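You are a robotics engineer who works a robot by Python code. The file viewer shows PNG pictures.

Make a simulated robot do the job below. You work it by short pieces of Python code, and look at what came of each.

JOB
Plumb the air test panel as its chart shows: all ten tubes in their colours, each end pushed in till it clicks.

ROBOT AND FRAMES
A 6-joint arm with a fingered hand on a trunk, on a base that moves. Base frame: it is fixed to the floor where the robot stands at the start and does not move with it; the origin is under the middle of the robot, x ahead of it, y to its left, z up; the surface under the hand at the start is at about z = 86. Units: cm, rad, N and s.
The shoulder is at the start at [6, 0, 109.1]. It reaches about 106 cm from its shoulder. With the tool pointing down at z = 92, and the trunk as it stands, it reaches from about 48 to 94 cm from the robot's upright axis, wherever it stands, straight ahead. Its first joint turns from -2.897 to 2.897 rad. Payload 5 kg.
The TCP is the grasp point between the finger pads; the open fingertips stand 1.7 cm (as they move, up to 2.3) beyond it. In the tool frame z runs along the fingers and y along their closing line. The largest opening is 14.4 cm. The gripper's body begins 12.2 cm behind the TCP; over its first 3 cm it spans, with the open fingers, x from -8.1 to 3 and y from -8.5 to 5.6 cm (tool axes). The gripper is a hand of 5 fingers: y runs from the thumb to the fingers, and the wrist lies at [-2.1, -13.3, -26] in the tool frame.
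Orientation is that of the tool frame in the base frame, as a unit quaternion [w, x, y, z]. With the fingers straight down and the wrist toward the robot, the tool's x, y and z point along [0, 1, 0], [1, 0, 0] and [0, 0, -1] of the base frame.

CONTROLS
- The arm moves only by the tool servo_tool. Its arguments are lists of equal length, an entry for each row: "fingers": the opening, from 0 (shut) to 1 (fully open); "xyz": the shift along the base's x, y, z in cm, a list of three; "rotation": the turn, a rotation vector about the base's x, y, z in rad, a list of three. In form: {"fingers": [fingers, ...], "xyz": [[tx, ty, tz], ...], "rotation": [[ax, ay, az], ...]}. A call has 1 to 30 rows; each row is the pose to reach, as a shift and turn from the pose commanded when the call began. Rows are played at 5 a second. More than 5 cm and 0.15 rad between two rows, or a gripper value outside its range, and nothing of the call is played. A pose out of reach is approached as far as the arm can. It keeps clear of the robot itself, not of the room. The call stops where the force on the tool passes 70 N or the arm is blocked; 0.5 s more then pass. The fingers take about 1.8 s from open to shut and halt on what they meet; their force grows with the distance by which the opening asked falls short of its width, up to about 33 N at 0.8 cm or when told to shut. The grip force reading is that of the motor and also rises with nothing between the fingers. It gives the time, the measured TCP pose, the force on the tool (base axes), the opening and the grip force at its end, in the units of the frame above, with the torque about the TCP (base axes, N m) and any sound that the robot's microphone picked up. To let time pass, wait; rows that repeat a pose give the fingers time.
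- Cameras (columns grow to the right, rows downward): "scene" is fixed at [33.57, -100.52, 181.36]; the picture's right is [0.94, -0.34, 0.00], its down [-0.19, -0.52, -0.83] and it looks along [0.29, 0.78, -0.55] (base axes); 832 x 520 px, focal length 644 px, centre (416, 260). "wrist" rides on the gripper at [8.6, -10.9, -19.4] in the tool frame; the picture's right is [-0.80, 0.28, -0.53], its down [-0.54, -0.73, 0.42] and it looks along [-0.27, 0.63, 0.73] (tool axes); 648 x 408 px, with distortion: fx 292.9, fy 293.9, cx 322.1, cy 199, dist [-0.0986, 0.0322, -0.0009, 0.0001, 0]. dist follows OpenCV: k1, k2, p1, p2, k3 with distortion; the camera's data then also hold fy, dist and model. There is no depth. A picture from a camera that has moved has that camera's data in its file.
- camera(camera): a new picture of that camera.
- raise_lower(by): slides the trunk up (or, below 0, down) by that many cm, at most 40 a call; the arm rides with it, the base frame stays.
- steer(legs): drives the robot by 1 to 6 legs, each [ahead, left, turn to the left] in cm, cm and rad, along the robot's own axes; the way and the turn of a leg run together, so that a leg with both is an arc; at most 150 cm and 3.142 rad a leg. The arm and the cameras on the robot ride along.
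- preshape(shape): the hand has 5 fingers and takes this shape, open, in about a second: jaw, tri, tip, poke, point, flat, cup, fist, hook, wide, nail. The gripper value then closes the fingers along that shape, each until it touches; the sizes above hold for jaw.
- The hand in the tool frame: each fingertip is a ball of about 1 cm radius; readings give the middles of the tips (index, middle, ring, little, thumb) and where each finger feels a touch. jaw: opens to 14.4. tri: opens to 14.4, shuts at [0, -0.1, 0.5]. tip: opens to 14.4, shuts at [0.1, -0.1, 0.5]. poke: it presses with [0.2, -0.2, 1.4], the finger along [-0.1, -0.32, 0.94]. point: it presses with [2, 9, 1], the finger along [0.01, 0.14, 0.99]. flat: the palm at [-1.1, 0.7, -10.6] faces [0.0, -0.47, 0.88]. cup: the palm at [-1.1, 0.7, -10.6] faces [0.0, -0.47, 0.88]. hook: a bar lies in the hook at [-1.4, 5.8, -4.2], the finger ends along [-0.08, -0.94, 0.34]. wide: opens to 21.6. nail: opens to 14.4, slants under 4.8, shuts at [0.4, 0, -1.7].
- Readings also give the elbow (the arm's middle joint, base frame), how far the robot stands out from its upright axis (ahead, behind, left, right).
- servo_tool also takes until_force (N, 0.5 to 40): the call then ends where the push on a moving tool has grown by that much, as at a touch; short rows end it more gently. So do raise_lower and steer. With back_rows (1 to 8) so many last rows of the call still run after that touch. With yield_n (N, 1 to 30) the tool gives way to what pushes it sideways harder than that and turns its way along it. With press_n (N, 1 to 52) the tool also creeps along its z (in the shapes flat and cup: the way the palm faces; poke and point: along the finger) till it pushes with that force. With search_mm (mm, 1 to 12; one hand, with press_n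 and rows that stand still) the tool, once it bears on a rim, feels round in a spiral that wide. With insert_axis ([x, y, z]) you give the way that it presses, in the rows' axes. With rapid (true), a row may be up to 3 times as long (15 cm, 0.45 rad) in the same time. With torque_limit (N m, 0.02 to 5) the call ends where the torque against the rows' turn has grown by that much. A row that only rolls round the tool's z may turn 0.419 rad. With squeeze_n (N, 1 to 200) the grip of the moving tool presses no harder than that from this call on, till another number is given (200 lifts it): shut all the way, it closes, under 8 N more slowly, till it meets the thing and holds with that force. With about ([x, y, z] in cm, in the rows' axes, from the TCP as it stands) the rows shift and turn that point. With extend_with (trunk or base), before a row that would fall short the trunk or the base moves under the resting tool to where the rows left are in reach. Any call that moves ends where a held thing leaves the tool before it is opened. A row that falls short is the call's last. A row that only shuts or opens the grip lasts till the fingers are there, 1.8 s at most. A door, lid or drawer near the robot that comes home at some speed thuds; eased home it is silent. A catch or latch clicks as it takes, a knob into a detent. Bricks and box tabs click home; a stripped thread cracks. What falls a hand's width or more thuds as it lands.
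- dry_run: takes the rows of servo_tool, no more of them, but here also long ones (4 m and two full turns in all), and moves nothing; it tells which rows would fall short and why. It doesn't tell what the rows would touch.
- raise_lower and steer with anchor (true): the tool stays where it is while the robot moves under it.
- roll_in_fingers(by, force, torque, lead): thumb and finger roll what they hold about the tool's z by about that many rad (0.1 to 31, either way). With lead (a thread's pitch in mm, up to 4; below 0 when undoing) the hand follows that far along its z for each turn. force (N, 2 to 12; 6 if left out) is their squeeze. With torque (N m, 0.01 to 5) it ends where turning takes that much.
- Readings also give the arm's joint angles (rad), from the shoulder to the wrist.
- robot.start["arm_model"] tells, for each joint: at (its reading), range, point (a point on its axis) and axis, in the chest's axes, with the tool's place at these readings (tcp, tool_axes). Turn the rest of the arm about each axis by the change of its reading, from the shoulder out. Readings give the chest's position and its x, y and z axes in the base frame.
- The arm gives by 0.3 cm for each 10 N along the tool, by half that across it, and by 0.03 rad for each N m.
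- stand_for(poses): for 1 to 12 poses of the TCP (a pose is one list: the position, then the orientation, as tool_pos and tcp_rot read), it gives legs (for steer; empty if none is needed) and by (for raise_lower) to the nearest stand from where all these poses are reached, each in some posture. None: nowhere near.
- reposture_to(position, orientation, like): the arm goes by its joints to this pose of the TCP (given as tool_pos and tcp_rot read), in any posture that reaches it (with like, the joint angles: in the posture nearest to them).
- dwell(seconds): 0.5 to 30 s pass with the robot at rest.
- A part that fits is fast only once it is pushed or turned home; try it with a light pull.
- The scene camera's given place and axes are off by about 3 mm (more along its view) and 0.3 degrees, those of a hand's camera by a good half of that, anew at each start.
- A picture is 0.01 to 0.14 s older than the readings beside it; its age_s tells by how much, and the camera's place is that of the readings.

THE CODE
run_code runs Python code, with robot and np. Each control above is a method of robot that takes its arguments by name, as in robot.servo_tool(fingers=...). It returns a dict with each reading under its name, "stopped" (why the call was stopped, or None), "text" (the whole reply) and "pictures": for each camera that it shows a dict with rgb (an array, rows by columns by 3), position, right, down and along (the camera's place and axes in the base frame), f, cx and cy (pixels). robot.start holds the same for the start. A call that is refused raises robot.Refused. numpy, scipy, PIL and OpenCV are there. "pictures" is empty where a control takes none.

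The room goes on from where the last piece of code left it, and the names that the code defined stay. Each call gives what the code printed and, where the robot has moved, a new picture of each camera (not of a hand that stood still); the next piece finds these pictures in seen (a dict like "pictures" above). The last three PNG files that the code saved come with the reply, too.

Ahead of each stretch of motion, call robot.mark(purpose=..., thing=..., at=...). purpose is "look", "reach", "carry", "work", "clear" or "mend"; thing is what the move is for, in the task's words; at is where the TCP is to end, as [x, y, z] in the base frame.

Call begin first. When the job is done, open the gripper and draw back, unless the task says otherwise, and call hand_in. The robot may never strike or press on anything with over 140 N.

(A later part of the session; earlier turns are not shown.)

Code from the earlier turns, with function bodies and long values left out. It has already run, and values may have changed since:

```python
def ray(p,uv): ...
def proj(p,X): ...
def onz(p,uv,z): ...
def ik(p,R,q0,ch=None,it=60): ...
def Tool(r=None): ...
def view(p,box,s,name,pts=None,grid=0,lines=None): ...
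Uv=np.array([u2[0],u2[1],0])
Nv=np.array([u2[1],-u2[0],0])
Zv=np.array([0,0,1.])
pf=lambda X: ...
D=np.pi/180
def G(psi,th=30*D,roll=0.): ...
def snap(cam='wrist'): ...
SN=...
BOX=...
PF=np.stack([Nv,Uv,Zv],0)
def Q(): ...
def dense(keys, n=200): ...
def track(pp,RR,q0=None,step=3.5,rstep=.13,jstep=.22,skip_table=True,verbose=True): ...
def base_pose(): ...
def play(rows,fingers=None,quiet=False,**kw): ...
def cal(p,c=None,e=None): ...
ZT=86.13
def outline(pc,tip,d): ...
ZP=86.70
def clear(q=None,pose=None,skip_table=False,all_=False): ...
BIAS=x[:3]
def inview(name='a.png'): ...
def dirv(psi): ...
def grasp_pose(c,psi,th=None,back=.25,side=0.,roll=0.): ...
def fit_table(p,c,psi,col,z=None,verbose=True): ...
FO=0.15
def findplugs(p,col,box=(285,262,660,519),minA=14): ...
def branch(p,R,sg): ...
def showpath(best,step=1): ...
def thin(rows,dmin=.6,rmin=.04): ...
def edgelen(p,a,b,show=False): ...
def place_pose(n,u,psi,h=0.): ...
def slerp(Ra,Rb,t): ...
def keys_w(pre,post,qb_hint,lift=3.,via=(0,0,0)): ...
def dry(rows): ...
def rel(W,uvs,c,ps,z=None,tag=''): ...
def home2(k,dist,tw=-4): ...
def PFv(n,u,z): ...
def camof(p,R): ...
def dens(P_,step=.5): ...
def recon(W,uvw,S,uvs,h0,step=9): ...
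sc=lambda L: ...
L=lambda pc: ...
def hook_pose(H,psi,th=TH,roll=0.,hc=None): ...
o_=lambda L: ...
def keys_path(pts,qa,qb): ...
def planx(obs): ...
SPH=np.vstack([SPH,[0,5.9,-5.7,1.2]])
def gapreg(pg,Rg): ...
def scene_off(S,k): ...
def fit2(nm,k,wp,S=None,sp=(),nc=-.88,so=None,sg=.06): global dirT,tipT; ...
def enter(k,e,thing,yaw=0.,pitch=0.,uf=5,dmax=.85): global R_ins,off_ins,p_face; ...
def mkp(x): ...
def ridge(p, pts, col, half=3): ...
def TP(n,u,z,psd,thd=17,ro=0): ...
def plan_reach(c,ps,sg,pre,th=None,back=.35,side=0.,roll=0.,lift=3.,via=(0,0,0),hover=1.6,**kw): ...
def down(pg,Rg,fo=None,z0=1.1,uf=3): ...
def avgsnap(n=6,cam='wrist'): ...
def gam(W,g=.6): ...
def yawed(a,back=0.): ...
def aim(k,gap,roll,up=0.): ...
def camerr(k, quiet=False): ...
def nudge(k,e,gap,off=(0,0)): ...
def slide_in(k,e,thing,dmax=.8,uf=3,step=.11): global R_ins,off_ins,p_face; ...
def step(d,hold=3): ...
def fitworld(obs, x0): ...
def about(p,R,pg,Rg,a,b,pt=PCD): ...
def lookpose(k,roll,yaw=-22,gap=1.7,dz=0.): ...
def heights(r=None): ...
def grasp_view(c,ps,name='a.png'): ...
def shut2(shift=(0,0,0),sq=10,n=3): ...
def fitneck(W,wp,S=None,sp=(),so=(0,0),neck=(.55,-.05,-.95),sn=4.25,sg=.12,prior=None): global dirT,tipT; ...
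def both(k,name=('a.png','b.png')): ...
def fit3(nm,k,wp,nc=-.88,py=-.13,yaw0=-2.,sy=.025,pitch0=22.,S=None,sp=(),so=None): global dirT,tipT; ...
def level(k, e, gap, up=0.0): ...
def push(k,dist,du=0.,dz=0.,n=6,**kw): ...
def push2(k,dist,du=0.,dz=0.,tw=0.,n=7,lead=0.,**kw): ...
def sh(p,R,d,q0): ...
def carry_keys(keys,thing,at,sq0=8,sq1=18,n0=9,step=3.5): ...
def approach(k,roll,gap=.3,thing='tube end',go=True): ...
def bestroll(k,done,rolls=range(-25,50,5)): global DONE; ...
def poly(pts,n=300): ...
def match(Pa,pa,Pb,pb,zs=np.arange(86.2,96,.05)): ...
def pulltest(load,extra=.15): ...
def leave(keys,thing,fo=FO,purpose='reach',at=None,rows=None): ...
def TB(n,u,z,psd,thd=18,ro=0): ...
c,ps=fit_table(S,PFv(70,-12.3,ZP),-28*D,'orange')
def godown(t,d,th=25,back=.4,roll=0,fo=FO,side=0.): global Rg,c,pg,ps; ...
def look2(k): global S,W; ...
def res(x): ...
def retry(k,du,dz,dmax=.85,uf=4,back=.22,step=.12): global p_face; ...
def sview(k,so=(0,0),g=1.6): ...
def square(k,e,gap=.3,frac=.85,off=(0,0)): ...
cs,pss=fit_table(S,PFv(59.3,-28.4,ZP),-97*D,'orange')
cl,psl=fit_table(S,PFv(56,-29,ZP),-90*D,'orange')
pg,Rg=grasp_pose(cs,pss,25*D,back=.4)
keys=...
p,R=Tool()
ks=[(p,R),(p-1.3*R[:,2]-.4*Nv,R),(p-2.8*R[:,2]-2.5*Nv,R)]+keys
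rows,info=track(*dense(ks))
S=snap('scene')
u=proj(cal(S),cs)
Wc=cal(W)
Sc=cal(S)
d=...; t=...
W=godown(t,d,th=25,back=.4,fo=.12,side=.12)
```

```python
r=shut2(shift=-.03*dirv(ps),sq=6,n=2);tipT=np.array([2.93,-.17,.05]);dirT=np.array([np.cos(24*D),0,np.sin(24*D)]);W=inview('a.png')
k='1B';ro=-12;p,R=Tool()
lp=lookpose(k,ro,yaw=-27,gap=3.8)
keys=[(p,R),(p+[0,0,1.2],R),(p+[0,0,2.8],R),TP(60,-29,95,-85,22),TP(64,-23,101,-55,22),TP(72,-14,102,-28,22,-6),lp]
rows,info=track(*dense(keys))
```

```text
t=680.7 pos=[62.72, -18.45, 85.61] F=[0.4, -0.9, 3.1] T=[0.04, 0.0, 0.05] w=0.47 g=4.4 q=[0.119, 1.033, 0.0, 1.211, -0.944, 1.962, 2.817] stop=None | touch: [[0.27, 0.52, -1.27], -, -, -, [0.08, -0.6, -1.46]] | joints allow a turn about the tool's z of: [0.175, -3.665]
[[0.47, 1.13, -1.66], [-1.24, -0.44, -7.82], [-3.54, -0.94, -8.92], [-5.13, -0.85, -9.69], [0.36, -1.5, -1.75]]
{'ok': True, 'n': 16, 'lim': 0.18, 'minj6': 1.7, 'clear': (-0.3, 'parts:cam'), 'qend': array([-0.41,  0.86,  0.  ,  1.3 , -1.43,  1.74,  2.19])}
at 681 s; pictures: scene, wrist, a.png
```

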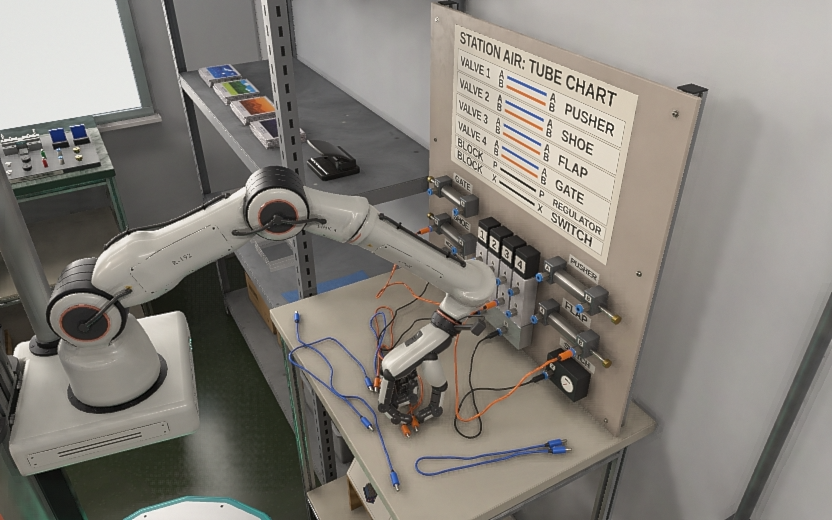

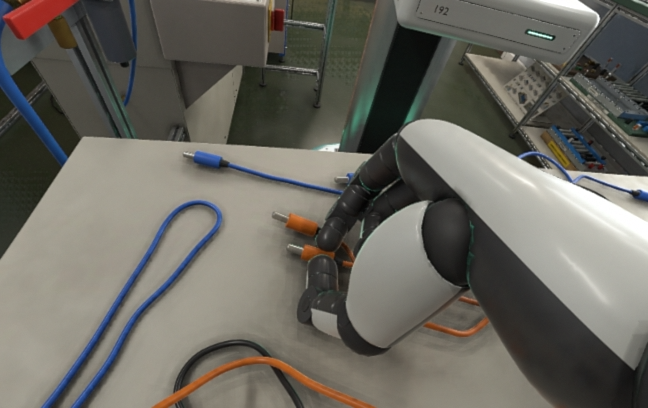

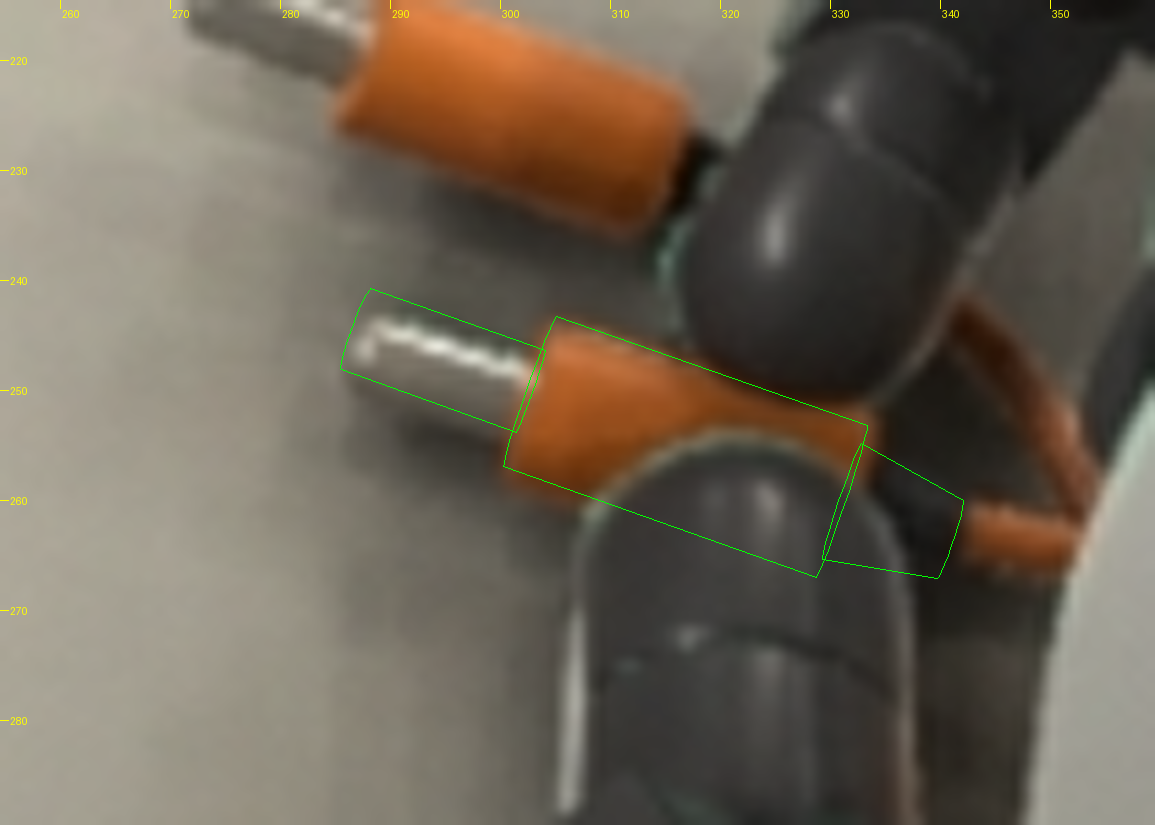

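```python
keys=[(p,R),(p+[0,0,1.2],R),(p+[0,0,2.8],R),TP(59.5,-31,94,-90,22),TP(61,-31,100,-70,22)]
r=carry_keys(keys,'orange tube end to valve 1 B',aim(k,0,ro)[0],n0=20,step=2.2)
S=snap('scene');W=snap();view(S,(345,290,465,450),7,'a.png',None,10);view(W,(150,150,550,408),3,'c.png',None,20)
```

```text
{'ok': True, 'n': 9, 'lim': 0.18, 'minj6': 1.85, 'clear': (1.2, 'table:thb2'), 'qend': array([ 0.08,  0.68,  0.  ,  1.46, -1.13,  1.85,  2.44])}
w 0.37 g 7.9 [[0.21, 0.43, -1.05], None, None, None, [0.31, -0.59, -1.01]]
at 683 s; pictures: scene, wrist, a.png, c.png
```

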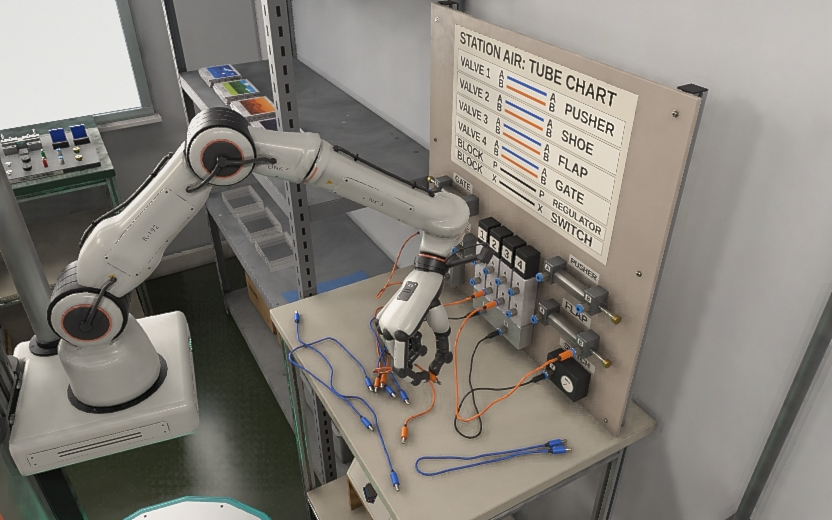

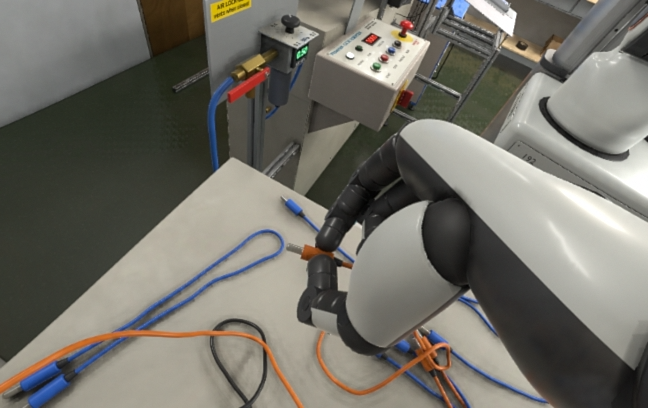

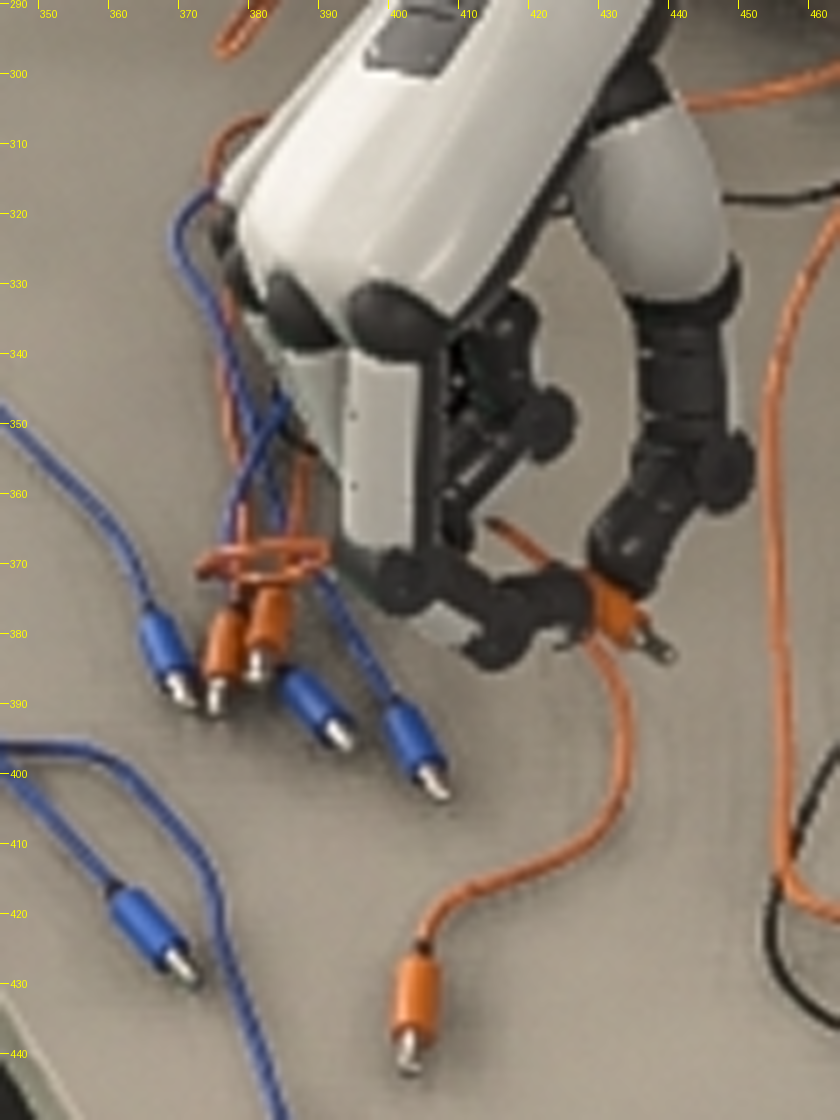

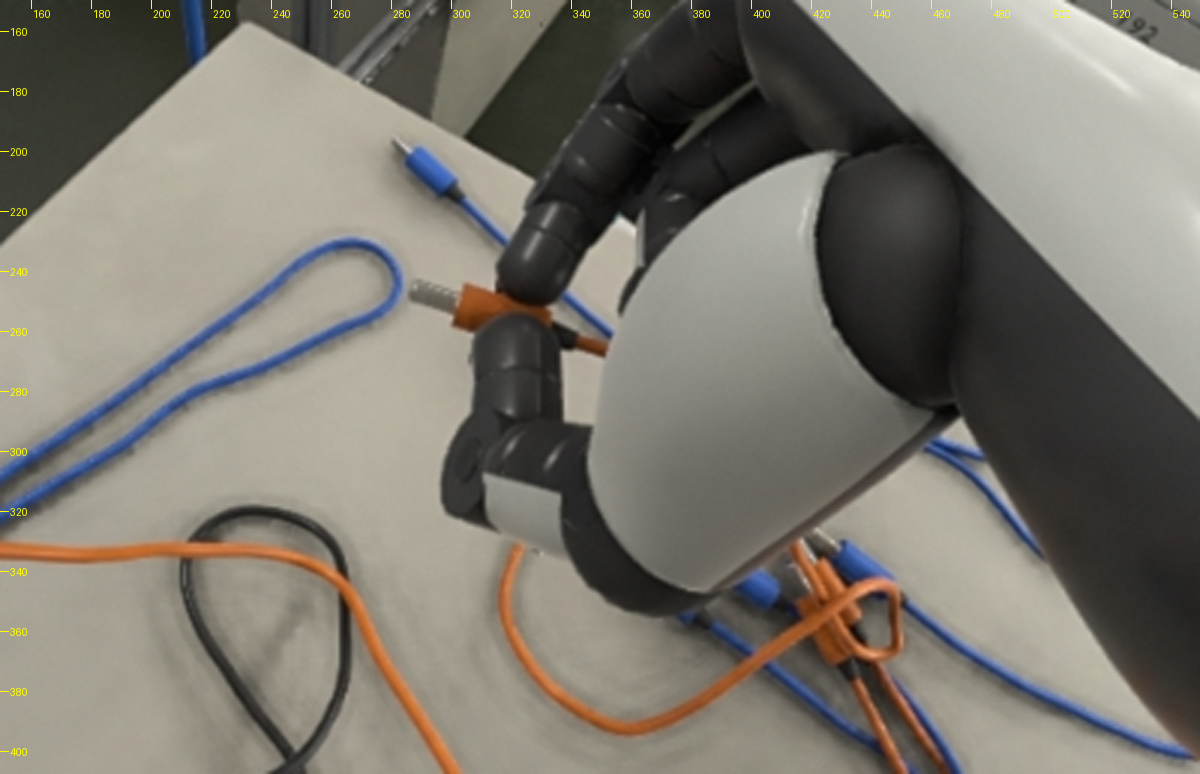

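```python
for ro_,yw,gp in [(0,-27,4.2),(-4,-25,4.5),(3,-27,4)]:
    lp=lookpose(k,ro_,yaw=yw,gap=gp,dz=.5);q=branch(*lp,1);print(ro_,yw,clear(q,skip_table=True,all_=True)[:3])
lp=lookpose(k,-2,yaw=-26,gap=4.5,dz=.5)
rows,info=track(*dense([base_pose(),TP(65,-24,102,-50,23),TP(72.5,-13,102,-24,24,-1),lp]),step=3)
assert info['ok'] and info['clear'][0]>1
r=play(rows,0.0,squeeze_n=18);look2(k)
```

```text
0 -27 [(3.4, 'parts:cam'), (4.8, 'shoeA:thb3'), (5.2, '2B:idx')]
-4 -25 [(2.9, 'parts:cam'), (4.9, 'shoeA:thb3'), (5.4, '2B:idx')]
3 -27 [(4.0, 'parts:cam'), (4.7, 'shoeA:thb2'), (5.0, '2B:idx')]
{'ok': True, 'n': 13, 'lim': 0.57, 'minj6': 1.51, 'clear': (3.2, 'parts:cam'), 'qend': array([-0.37,  0.72,  0.  ,  1.45, -1.26,  1.51,  2.3 ])}
t=686.9 pos=[78.13, 4.89, 97.78] F=[0.3, 0.4, -0.5] T=[0.01, 0.03, -0.01] w=0.16 g=18.2 q=[-0.361, 0.716, 0.0, 1.454, -1.251, 1.499, 2.299] stop=None | touch: [[0.4, 0.45, -0.88], -, -, -, [0.47, -0.66, -0.92]] | joints allow a turn about the tool's z of: [1.571, -1.92]
[[0.58, 1.1, -1.53], [-1.2, -0.33, -8.26], [-3.63, -0.6, -9.22], [-5.18, -0.8, -10.0], [0.37, -1.36, -1.64]]
at 687 s; pictures: scene, wrist, a.png, b.png
```

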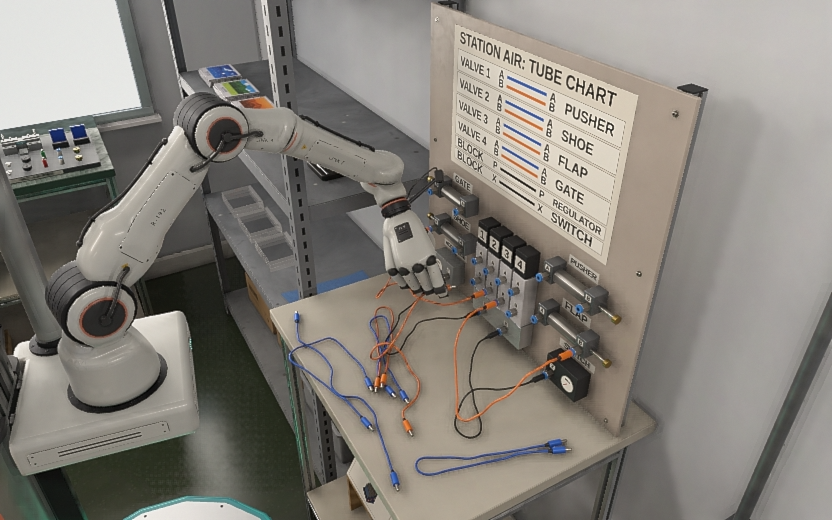

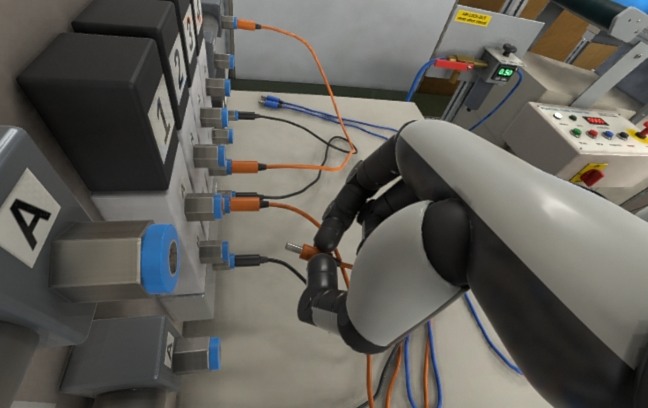

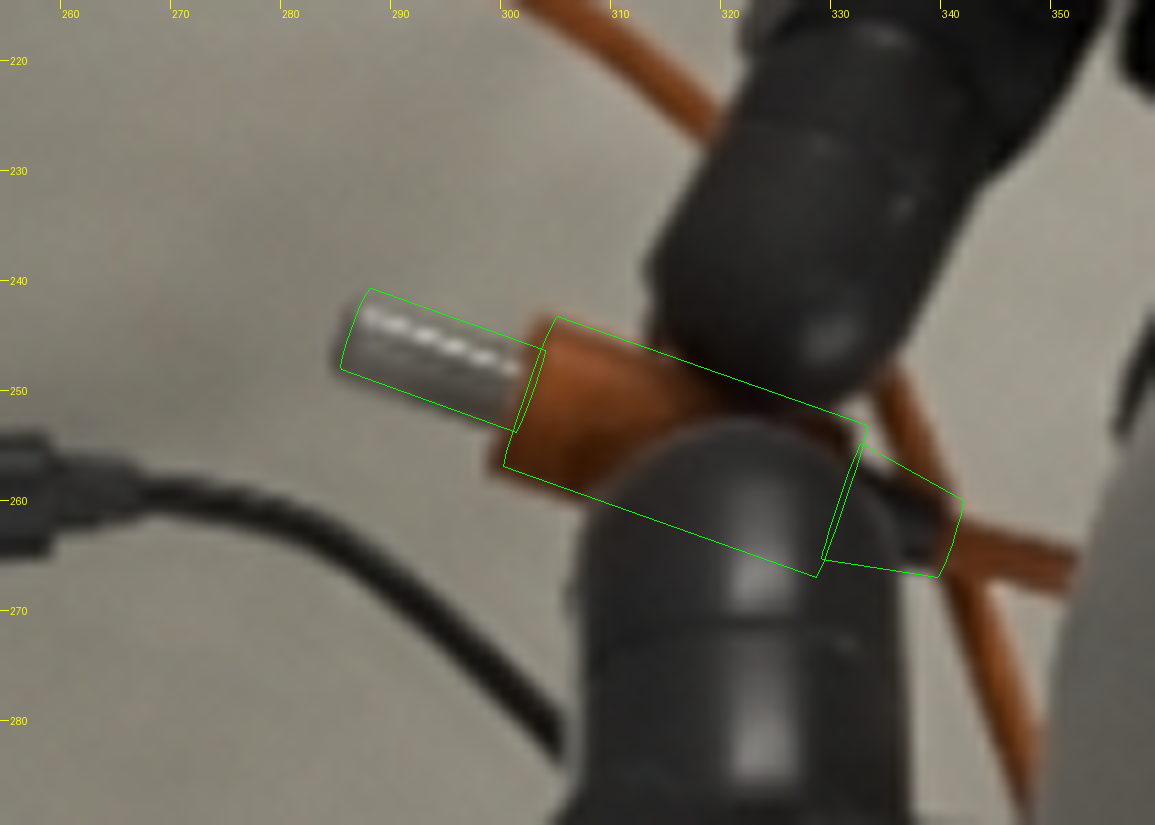

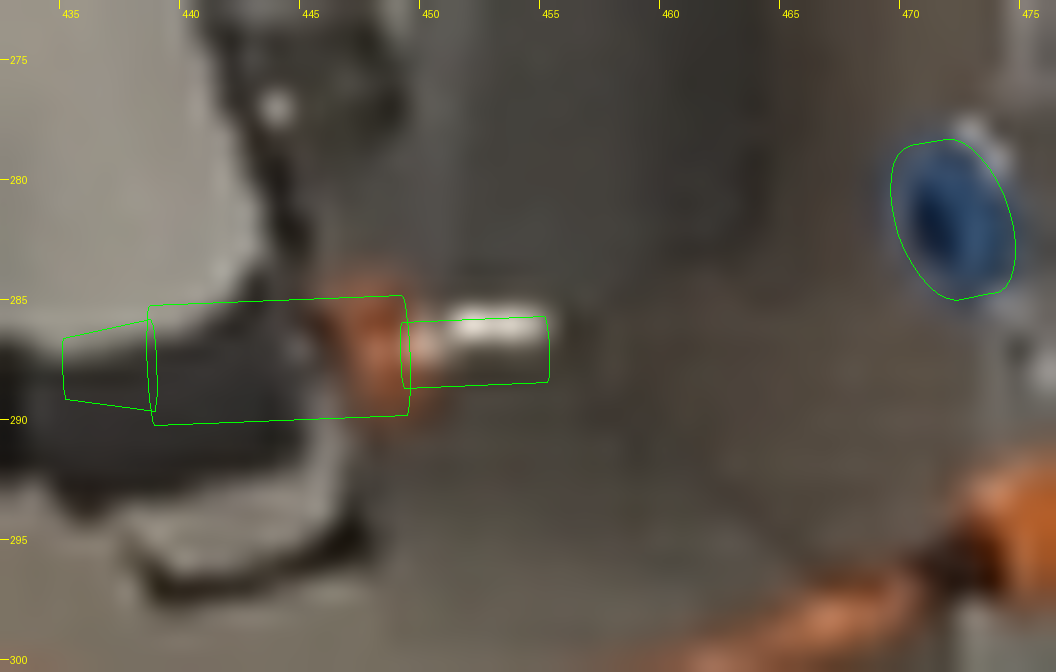

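```python
print(scene_off(S,k))
fit3('a',k,[(0,(285.8,244.7)),(1.3,(301.5,250.3)),(4.4,(339.5,263.6))],sy=.08,S=S,sp=[(0,(455.9,286.3)),(1.3,(450,286.7))],py=-.13,nc=-.9,pitch0=21,yaw0=-2)
for ro_ in (-8,-12,-15): approach(k,ro_,go=False)
```

```text
[ 0.19 -0.1 ]
tip [ 3.05 -0.29 -0.04] pitch,yaw [18.87 -2.83] pinch [ 0.29 -0.14 -0.98] res [-0.4 -0.2  0.3  0.  -0.4 -0.2 -0.6 -0.4 -0.4  1.1  0.3 -0.4 -0.8 -0.1 -0.2]
model px tip [285.65 244.63] front [301.63 250.3 ] end [339.35 263.53]
tip rel port (n,u,z) [-4.38 -0.18  0.46] dir yaw,pitch [-22.78   5.05]
at full depth [-0.32  0.75  0.    1.42 -1.35  1.28  2.06] [(-0.2, 'parts:cam'), (1.0, '2B:idx2'), (1.2, 'shoeA:thb3'), (1.5, '2A:kn1')]
{'ok': True, 'n': 7, 'lim': 0.71, 'minj6': 1.25, 'clear': (1.4, '2B:idx'), 'qend': array([-0.33,  0.7 ,  0.  ,  1.51, -1.36,  1.25,  2.11])}
at full depth [-0.35  0.78  0.    1.41 -1.43  1.33  2.08] [(-0.9, 'parts:cam'), (0.9, 'shoeA:thb3'), (1.3, '2B:idx2'), (1.6, '2A:kn1')]
{'ok': True, 'n': 7, 'lim': 0.71, 'minj6': 1.31, 'clear': (1.1, 'parts:cam'), 'qend': array([-0.35,  0.73,  0.  ,  1.5 , -1.44,  1.32,  2.13])}
at full depth [-0.36  0.8   0.    1.4  -1.49  1.38  2.09] [(-0.9, 'parts:cam'), (0.7, 'shoeA:thb3'), (1.4, '2B:idx'), (1.8, '2A:kn1')]
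{'ok': True, 'n': 7, 'lim': 0.71, 'minj6': 1.36, 'clear': (1.1, 'parts:cam'), 'qend': array([-0.37,  0.75,  0.  ,  1.49, -1.49,  1.36,  2.14])}
at 687 s; pictures: b.png, a.png
```

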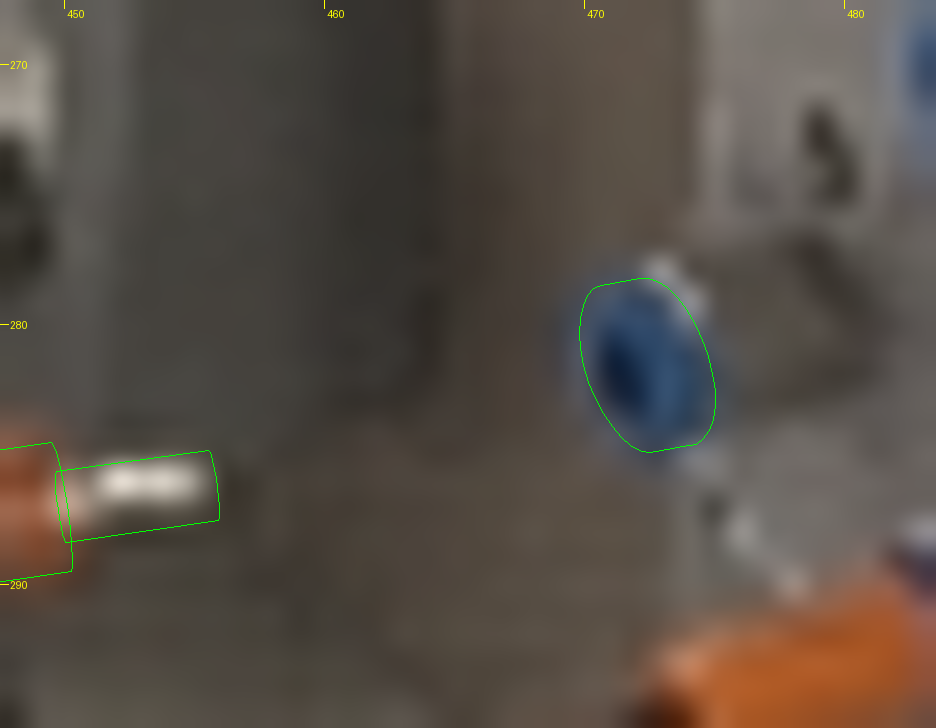

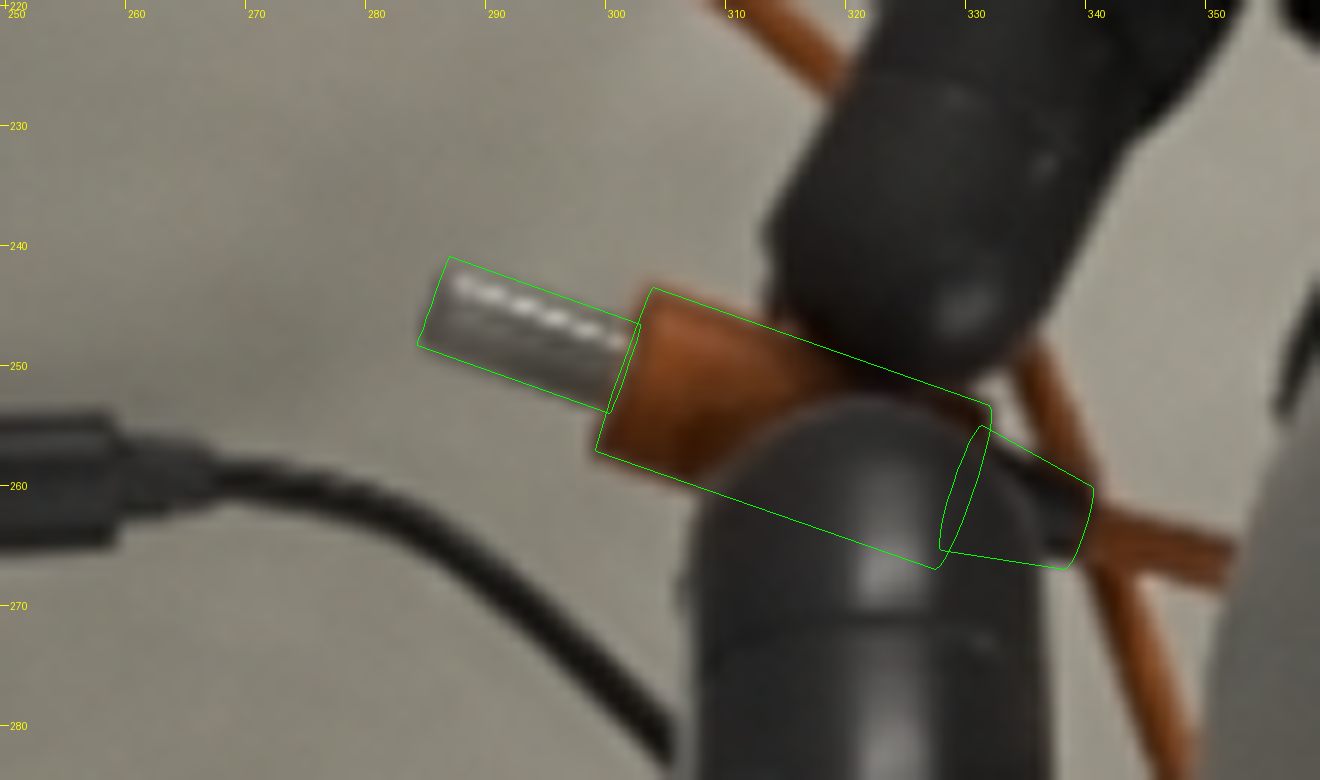

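```python
for ro_ in (-3,-6,-10):
  for up in (0,3):
    p_,R_=aim(k,-1.7,ro_,up);q=ik(p_,R_,Q())[0];print(ro_,up,clear(q,skip_table=True,all_=True)[:4],pf(p_+BIAS+R_@np.array([8.6,-10.9,-19.4])).round(1))
```

```text
-3 0 [(0.7, '2B:idx2'), (0.9, 'parts:cam'), (1.3, '2A:kn1'), (1.8, 'shoeA:thb3')] [ 86.3   2.8 118. ]
-3 3 [(0.5, '2B:idx2'), (1.3, 'parts:cam'), (1.6, '2A:kn1'), (1.9, 'shoeA:thb3')] [ 85.3   2.8 118. ]
-6 0 [(0.3, 'parts:cam'), (0.9, '2B:idx2'), (1.4, '2A:kn1'), (1.4, 'shoeA:thb3')] [ 86.3   3.8 117.4]
-6 3 [(0.7, '2B:idx2'), (0.8, 'parts:cam'), (1.6, 'shoeA:thb3'), (1.7, '2A:kn1')] [ 85.3   3.8 117.3]
-10 0 [(-0.6, 'parts:cam'), (1.1, 'shoeA:thb3'), (1.2, '2B:idx2'), (1.5, '2A:kn1')] [ 86.3   5.1 116.5]
-10 3 [(0.2, 'parts:cam'), (1.0, '2B:idx2'), (1.3, 'shoeA:thb3'), (1.8, '2A:kn1')] [ 85.3   5.1 116.4]
at 687 s; pictures: none, as the robot has not moved
```

```python
print(BOX);print([(n,s.tolist()) for n,s in zip(SN,SPH) if n.startswith('cam') or n.startswith('idx') or n.startswith('kn')])
view(S,(385,155,485,245),11,'a.png',None,10)
```

```text
{'table': ((46.7, -51.5, 80), (100.8, 20, 85.53)), 'panel': ((90.5, -51, 85), (95, 20, 156)), 'parts': ((86.8, -46.5, 88), (92, 15.5, 116)), 'board': ((56.5, 22.85, 104), (101, 120, 108.6)), 'post': ((56.3, 22.85, 0), (60.3, 27, 200)), 'board2': ((56.5, 22.85, 150), (101, 120, 160)), 'lockout': ((-10, -80, 0), (44, -51, 105.5))}
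[('idx', [0.2, 1.6, -1.55, 0.95]), ('idx2', [0.3, 3.8, -3.2, 1.1]), ('kn1', [1.0, 4.5, -8.0, 2.0]), ('kn2', [-3.0, 4.0, -8.0, 2.2]), ('kn4', [-6.5, 3.5, -10.0, 1.8]), ('cam', [8.75, -11.2, -19.8, 1.6])]
at 687 s; pictures: a.png
```

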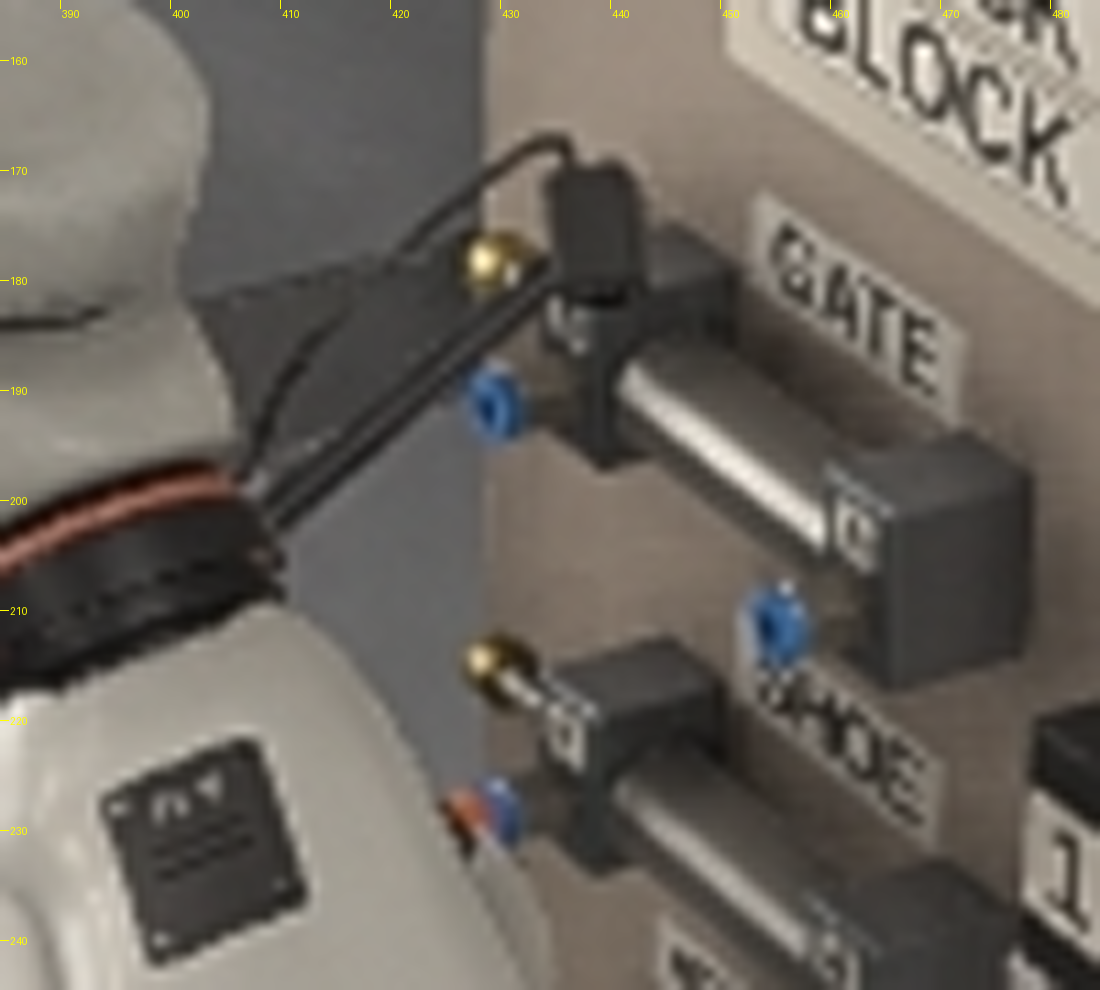

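```python
o,v=ray(cal(S),(466,201.5));X=o+v*(86.9-o@Nv)/(v@Nv);print(pf(X));o,v=ray(cal(S),(466,217));X=o+v*(86.9-o@Nv)/(v@Nv);print(pf(X))
e,W=approach(k,-7);S=sview(k,(.19,-.1),1.3)
```

```text
[ 86.9   -2.56 115.25]
[ 86.9   -2.83 111.54]
at full depth [-0.32  0.75  0.    1.42 -1.33  1.26  2.06] [(0.1, 'parts:cam'), (1.0, '2B:idx2'), (1.3, 'shoeA:thb3'), (1.4, '2A:kn1')]
{'ok': True, 'n': 7, 'lim': 0.71, 'minj6': 1.23, 'clear': (1.3, '2B:idx2'), 'qend': array([-0.32,  0.7 ,  0.  ,  1.51, -1.34,  1.24,  2.1 ])}
t=688.6 pos=[82.1, 4.31, 97.32] F=[0.2, 0.1, 0.3] T=[-0.01, 0.02, 0.02] w=0.11 g=18.1 q=[-0.321, 0.7, 0.0, 1.504, -1.333, 1.243, 2.091] stop=None | touch: [[0.17, 0.37, -0.99], -, -, -, [0.18, -0.59, -0.89]] | joints allow a turn about the tool's z of: [2.094, -1.396]
tip rel port [-0.27  0.06 -0.24] yaw,pitch [ 0.1 -0.5] collar px [0. 0.] 1.74 reading [-0.31 -0.02 -0.17]
at 689 s; pictures: scene, wrist, a.png, b.png
```

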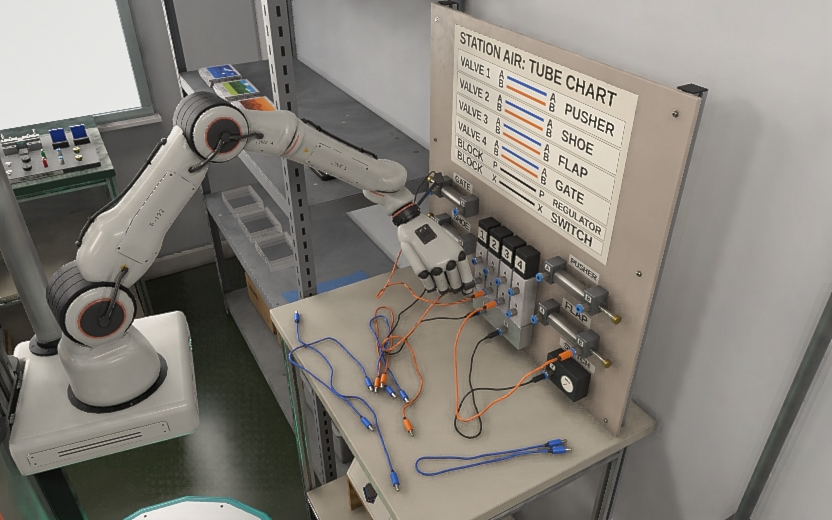

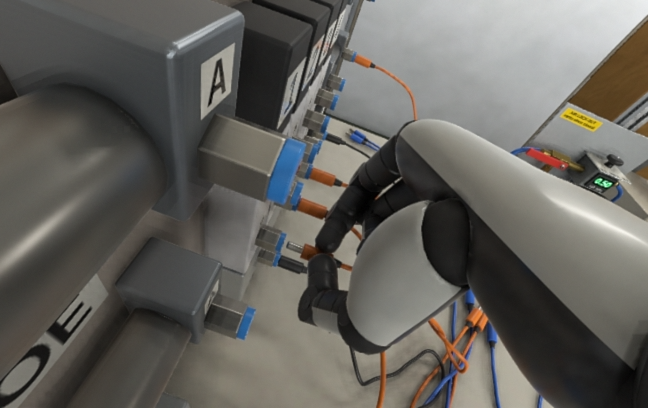

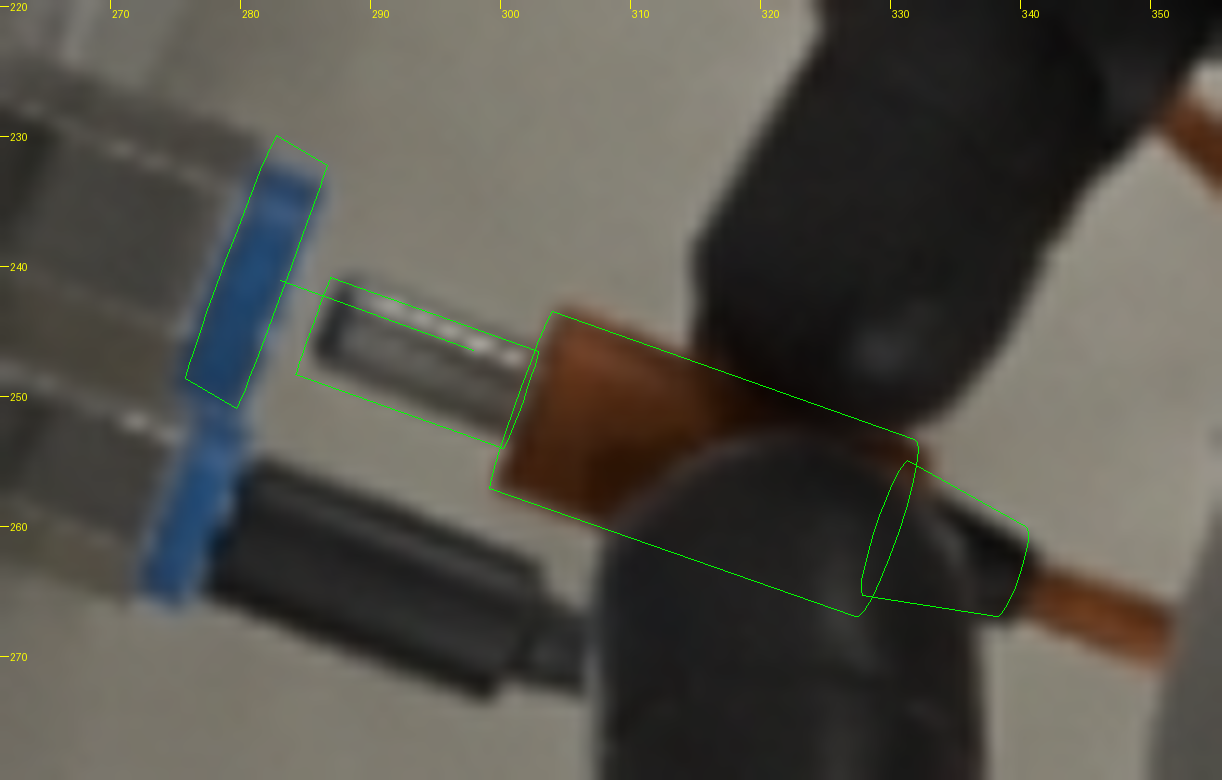

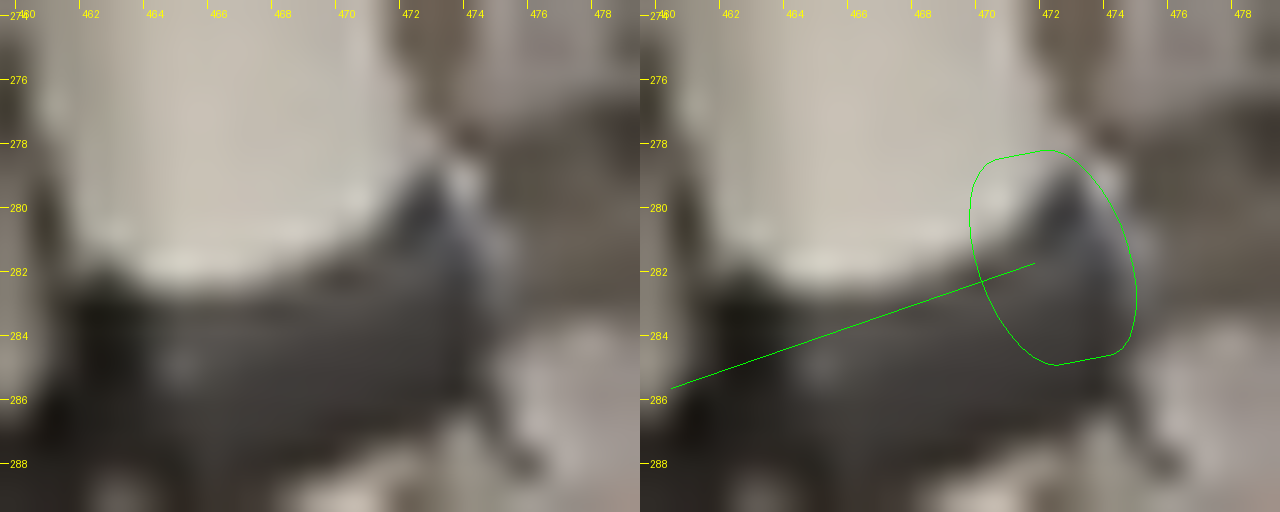

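```python
r,dep=slide_in(k,np.array([-.35,-.01,-.07]),'orange tube end into valve 1 B',dmax=.85,uf=4,step=.13)
e3,W=camerr(k);print(r['fingertips'])
```

```text
depth [-0.    0.05 -0.06] F [-0.2  0.3  0.4] w 0.08 g 18.3 stop stopped in row 5:  of 9 heard None [[0.12, 0.41, -1.06], None, None, None, [0.22, -0.56, -0.92]]
tip rel port [-0.05  0.01 -0.08] yaw,pitch [ 0.1 -0.3] collar px [0. 0.] 1.89 reading [ 0.02  0.05 -0.14]
[[0.51, 1.02, -1.48], [-1.2, -0.33, -8.26], [-3.63, -0.6, -9.22], [-5.18, -0.8, -10.0], [0.16, -1.44, -1.72]]
at 690 s; pictures: scene, wrist, a.png
```

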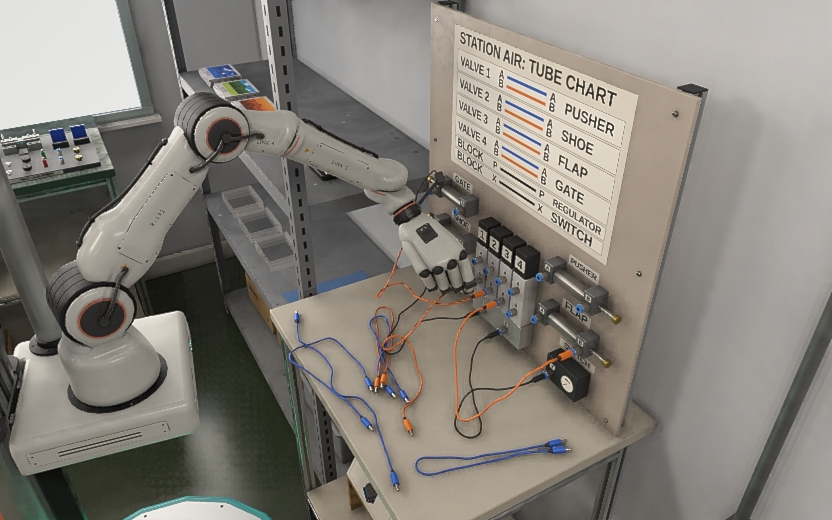

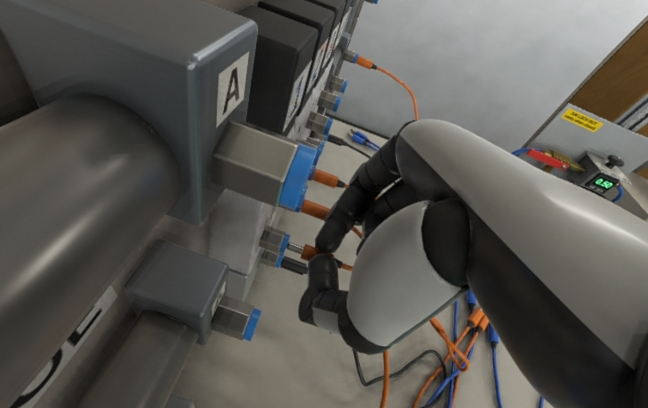

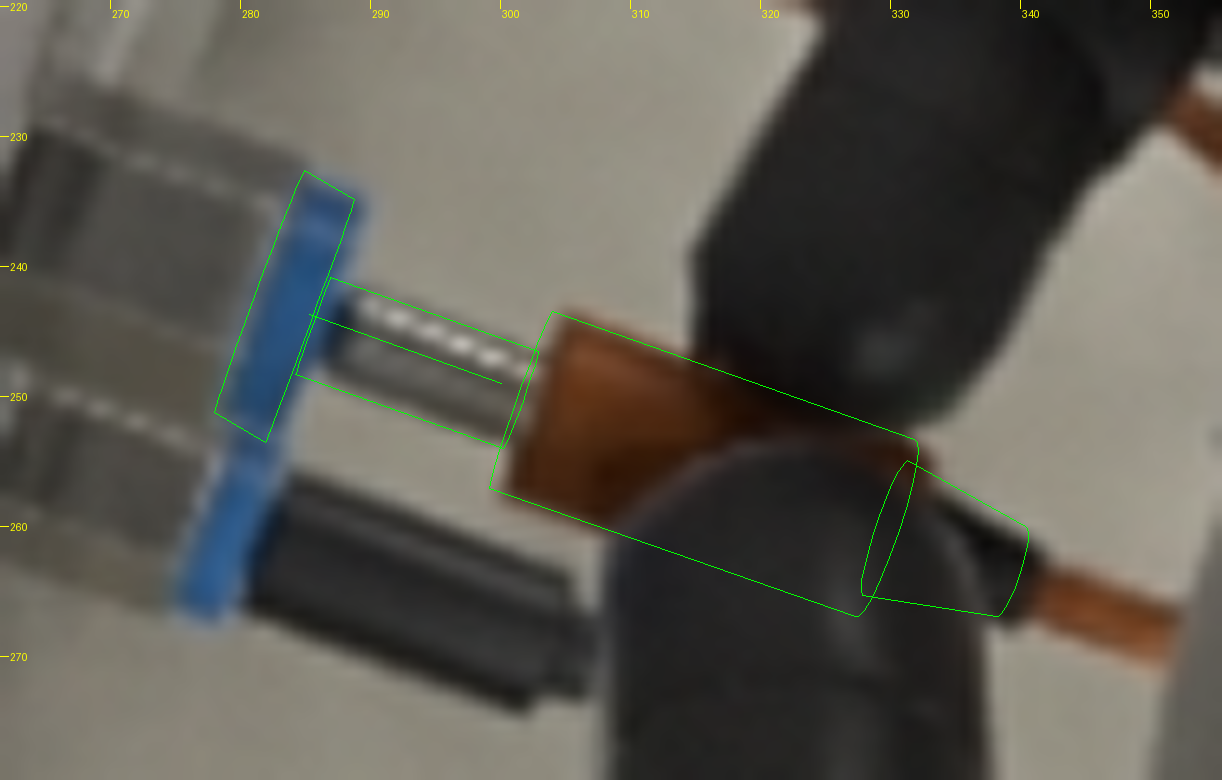

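```python
def shiftv(k,dn,du,dz):
    p,R=base_pose();dd=dn*Nv+du*Uv+dz*Zv;p0=Tool()[0]
    r=play([(p+dn*Nv+.5*(du*Uv+dz*Zv),R),(p+dd,R),(p+dd,R)],0.0,quiet=True);print('moved',((Tool()[0]-p0)@PF.T).round(2),'w',r['width'],r['stopped']);return camerr(k)
e4,W=shiftv(k,-.2,-.09,-.12)
```

```text
moved [-0.15 -0.07 -0.07] w 0.08 None
tip rel port [-0.07 -0.19 -0.34] yaw,pitch [ 0.  -0.3] collar px [0. 0.] 1.96 reading [-0.13 -0.02 -0.22]
at 691 s; pictures: scene, wrist, a.png
```

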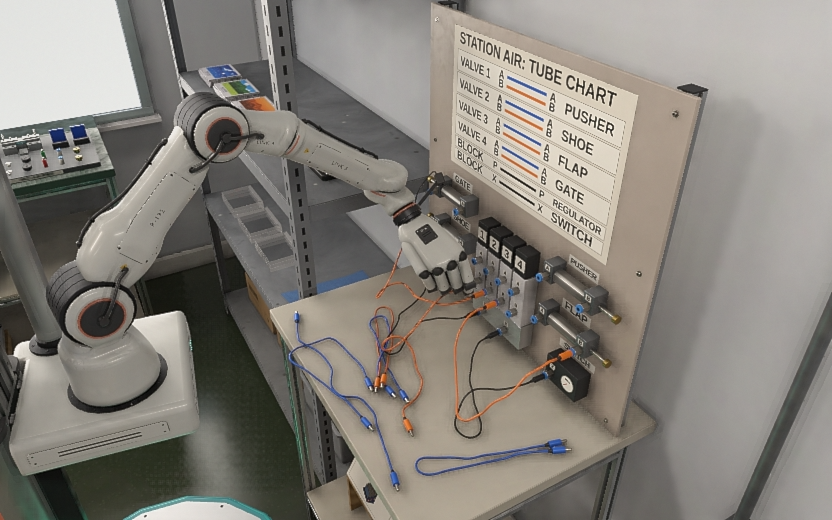

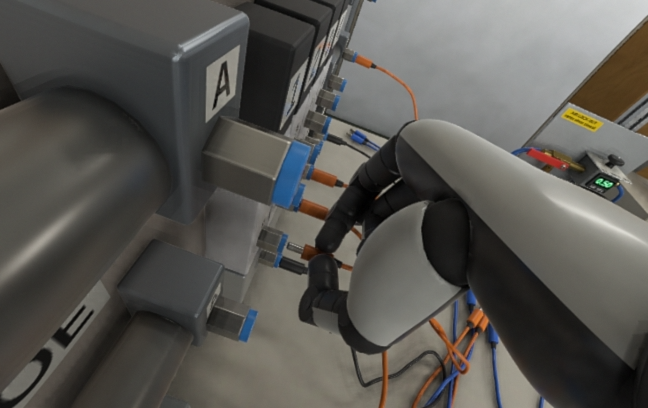

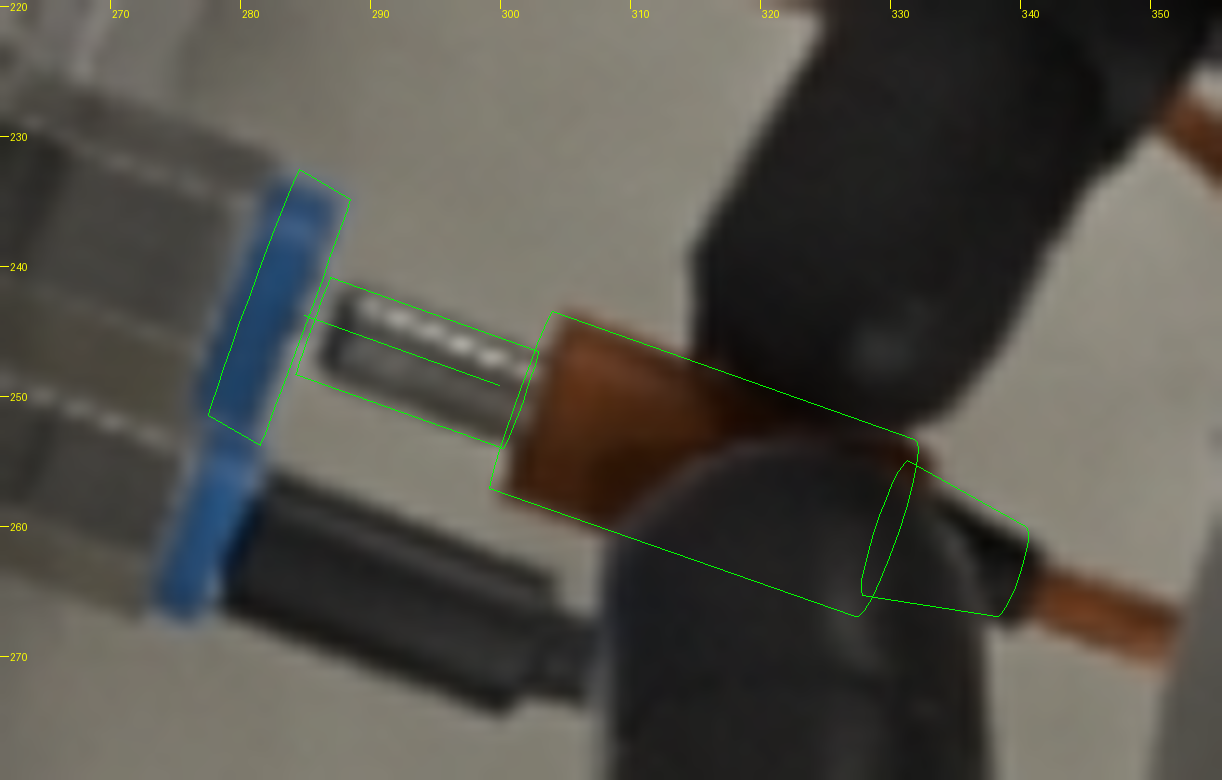

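```python
r,dep=slide_in(k,np.array([-.24,0,.02]),'orange tube end into valve 1 B',dmax=.85,uf=4,step=.13)
e3,W=camerr(k);print(r['fingertips'])
```

```text
depth [-0.05 -0.05  0.06] F [-0.6  0.4 -0.3] w 0.15 g 17.9 stop stopped in row 4:  of 8 heard None [[0.29, 0.32, -1.13], None, None, None, [0.16, -0.65, -0.91]]
tip rel port [ 0.11 -0.08 -0.19] yaw,pitch [ 0.1 -0.3] collar px [0. 0.] 2.01 reading [ 0.07 -0.07 -0.17]
[[0.49, 0.97, -1.61], [-1.2, -0.33, -8.26], [-3.63, -0.6, -9.22], [-5.18, -0.8, -10.0], [0.27, -1.37, -1.66]]
at 692 s; pictures: scene, wrist, a.png
```

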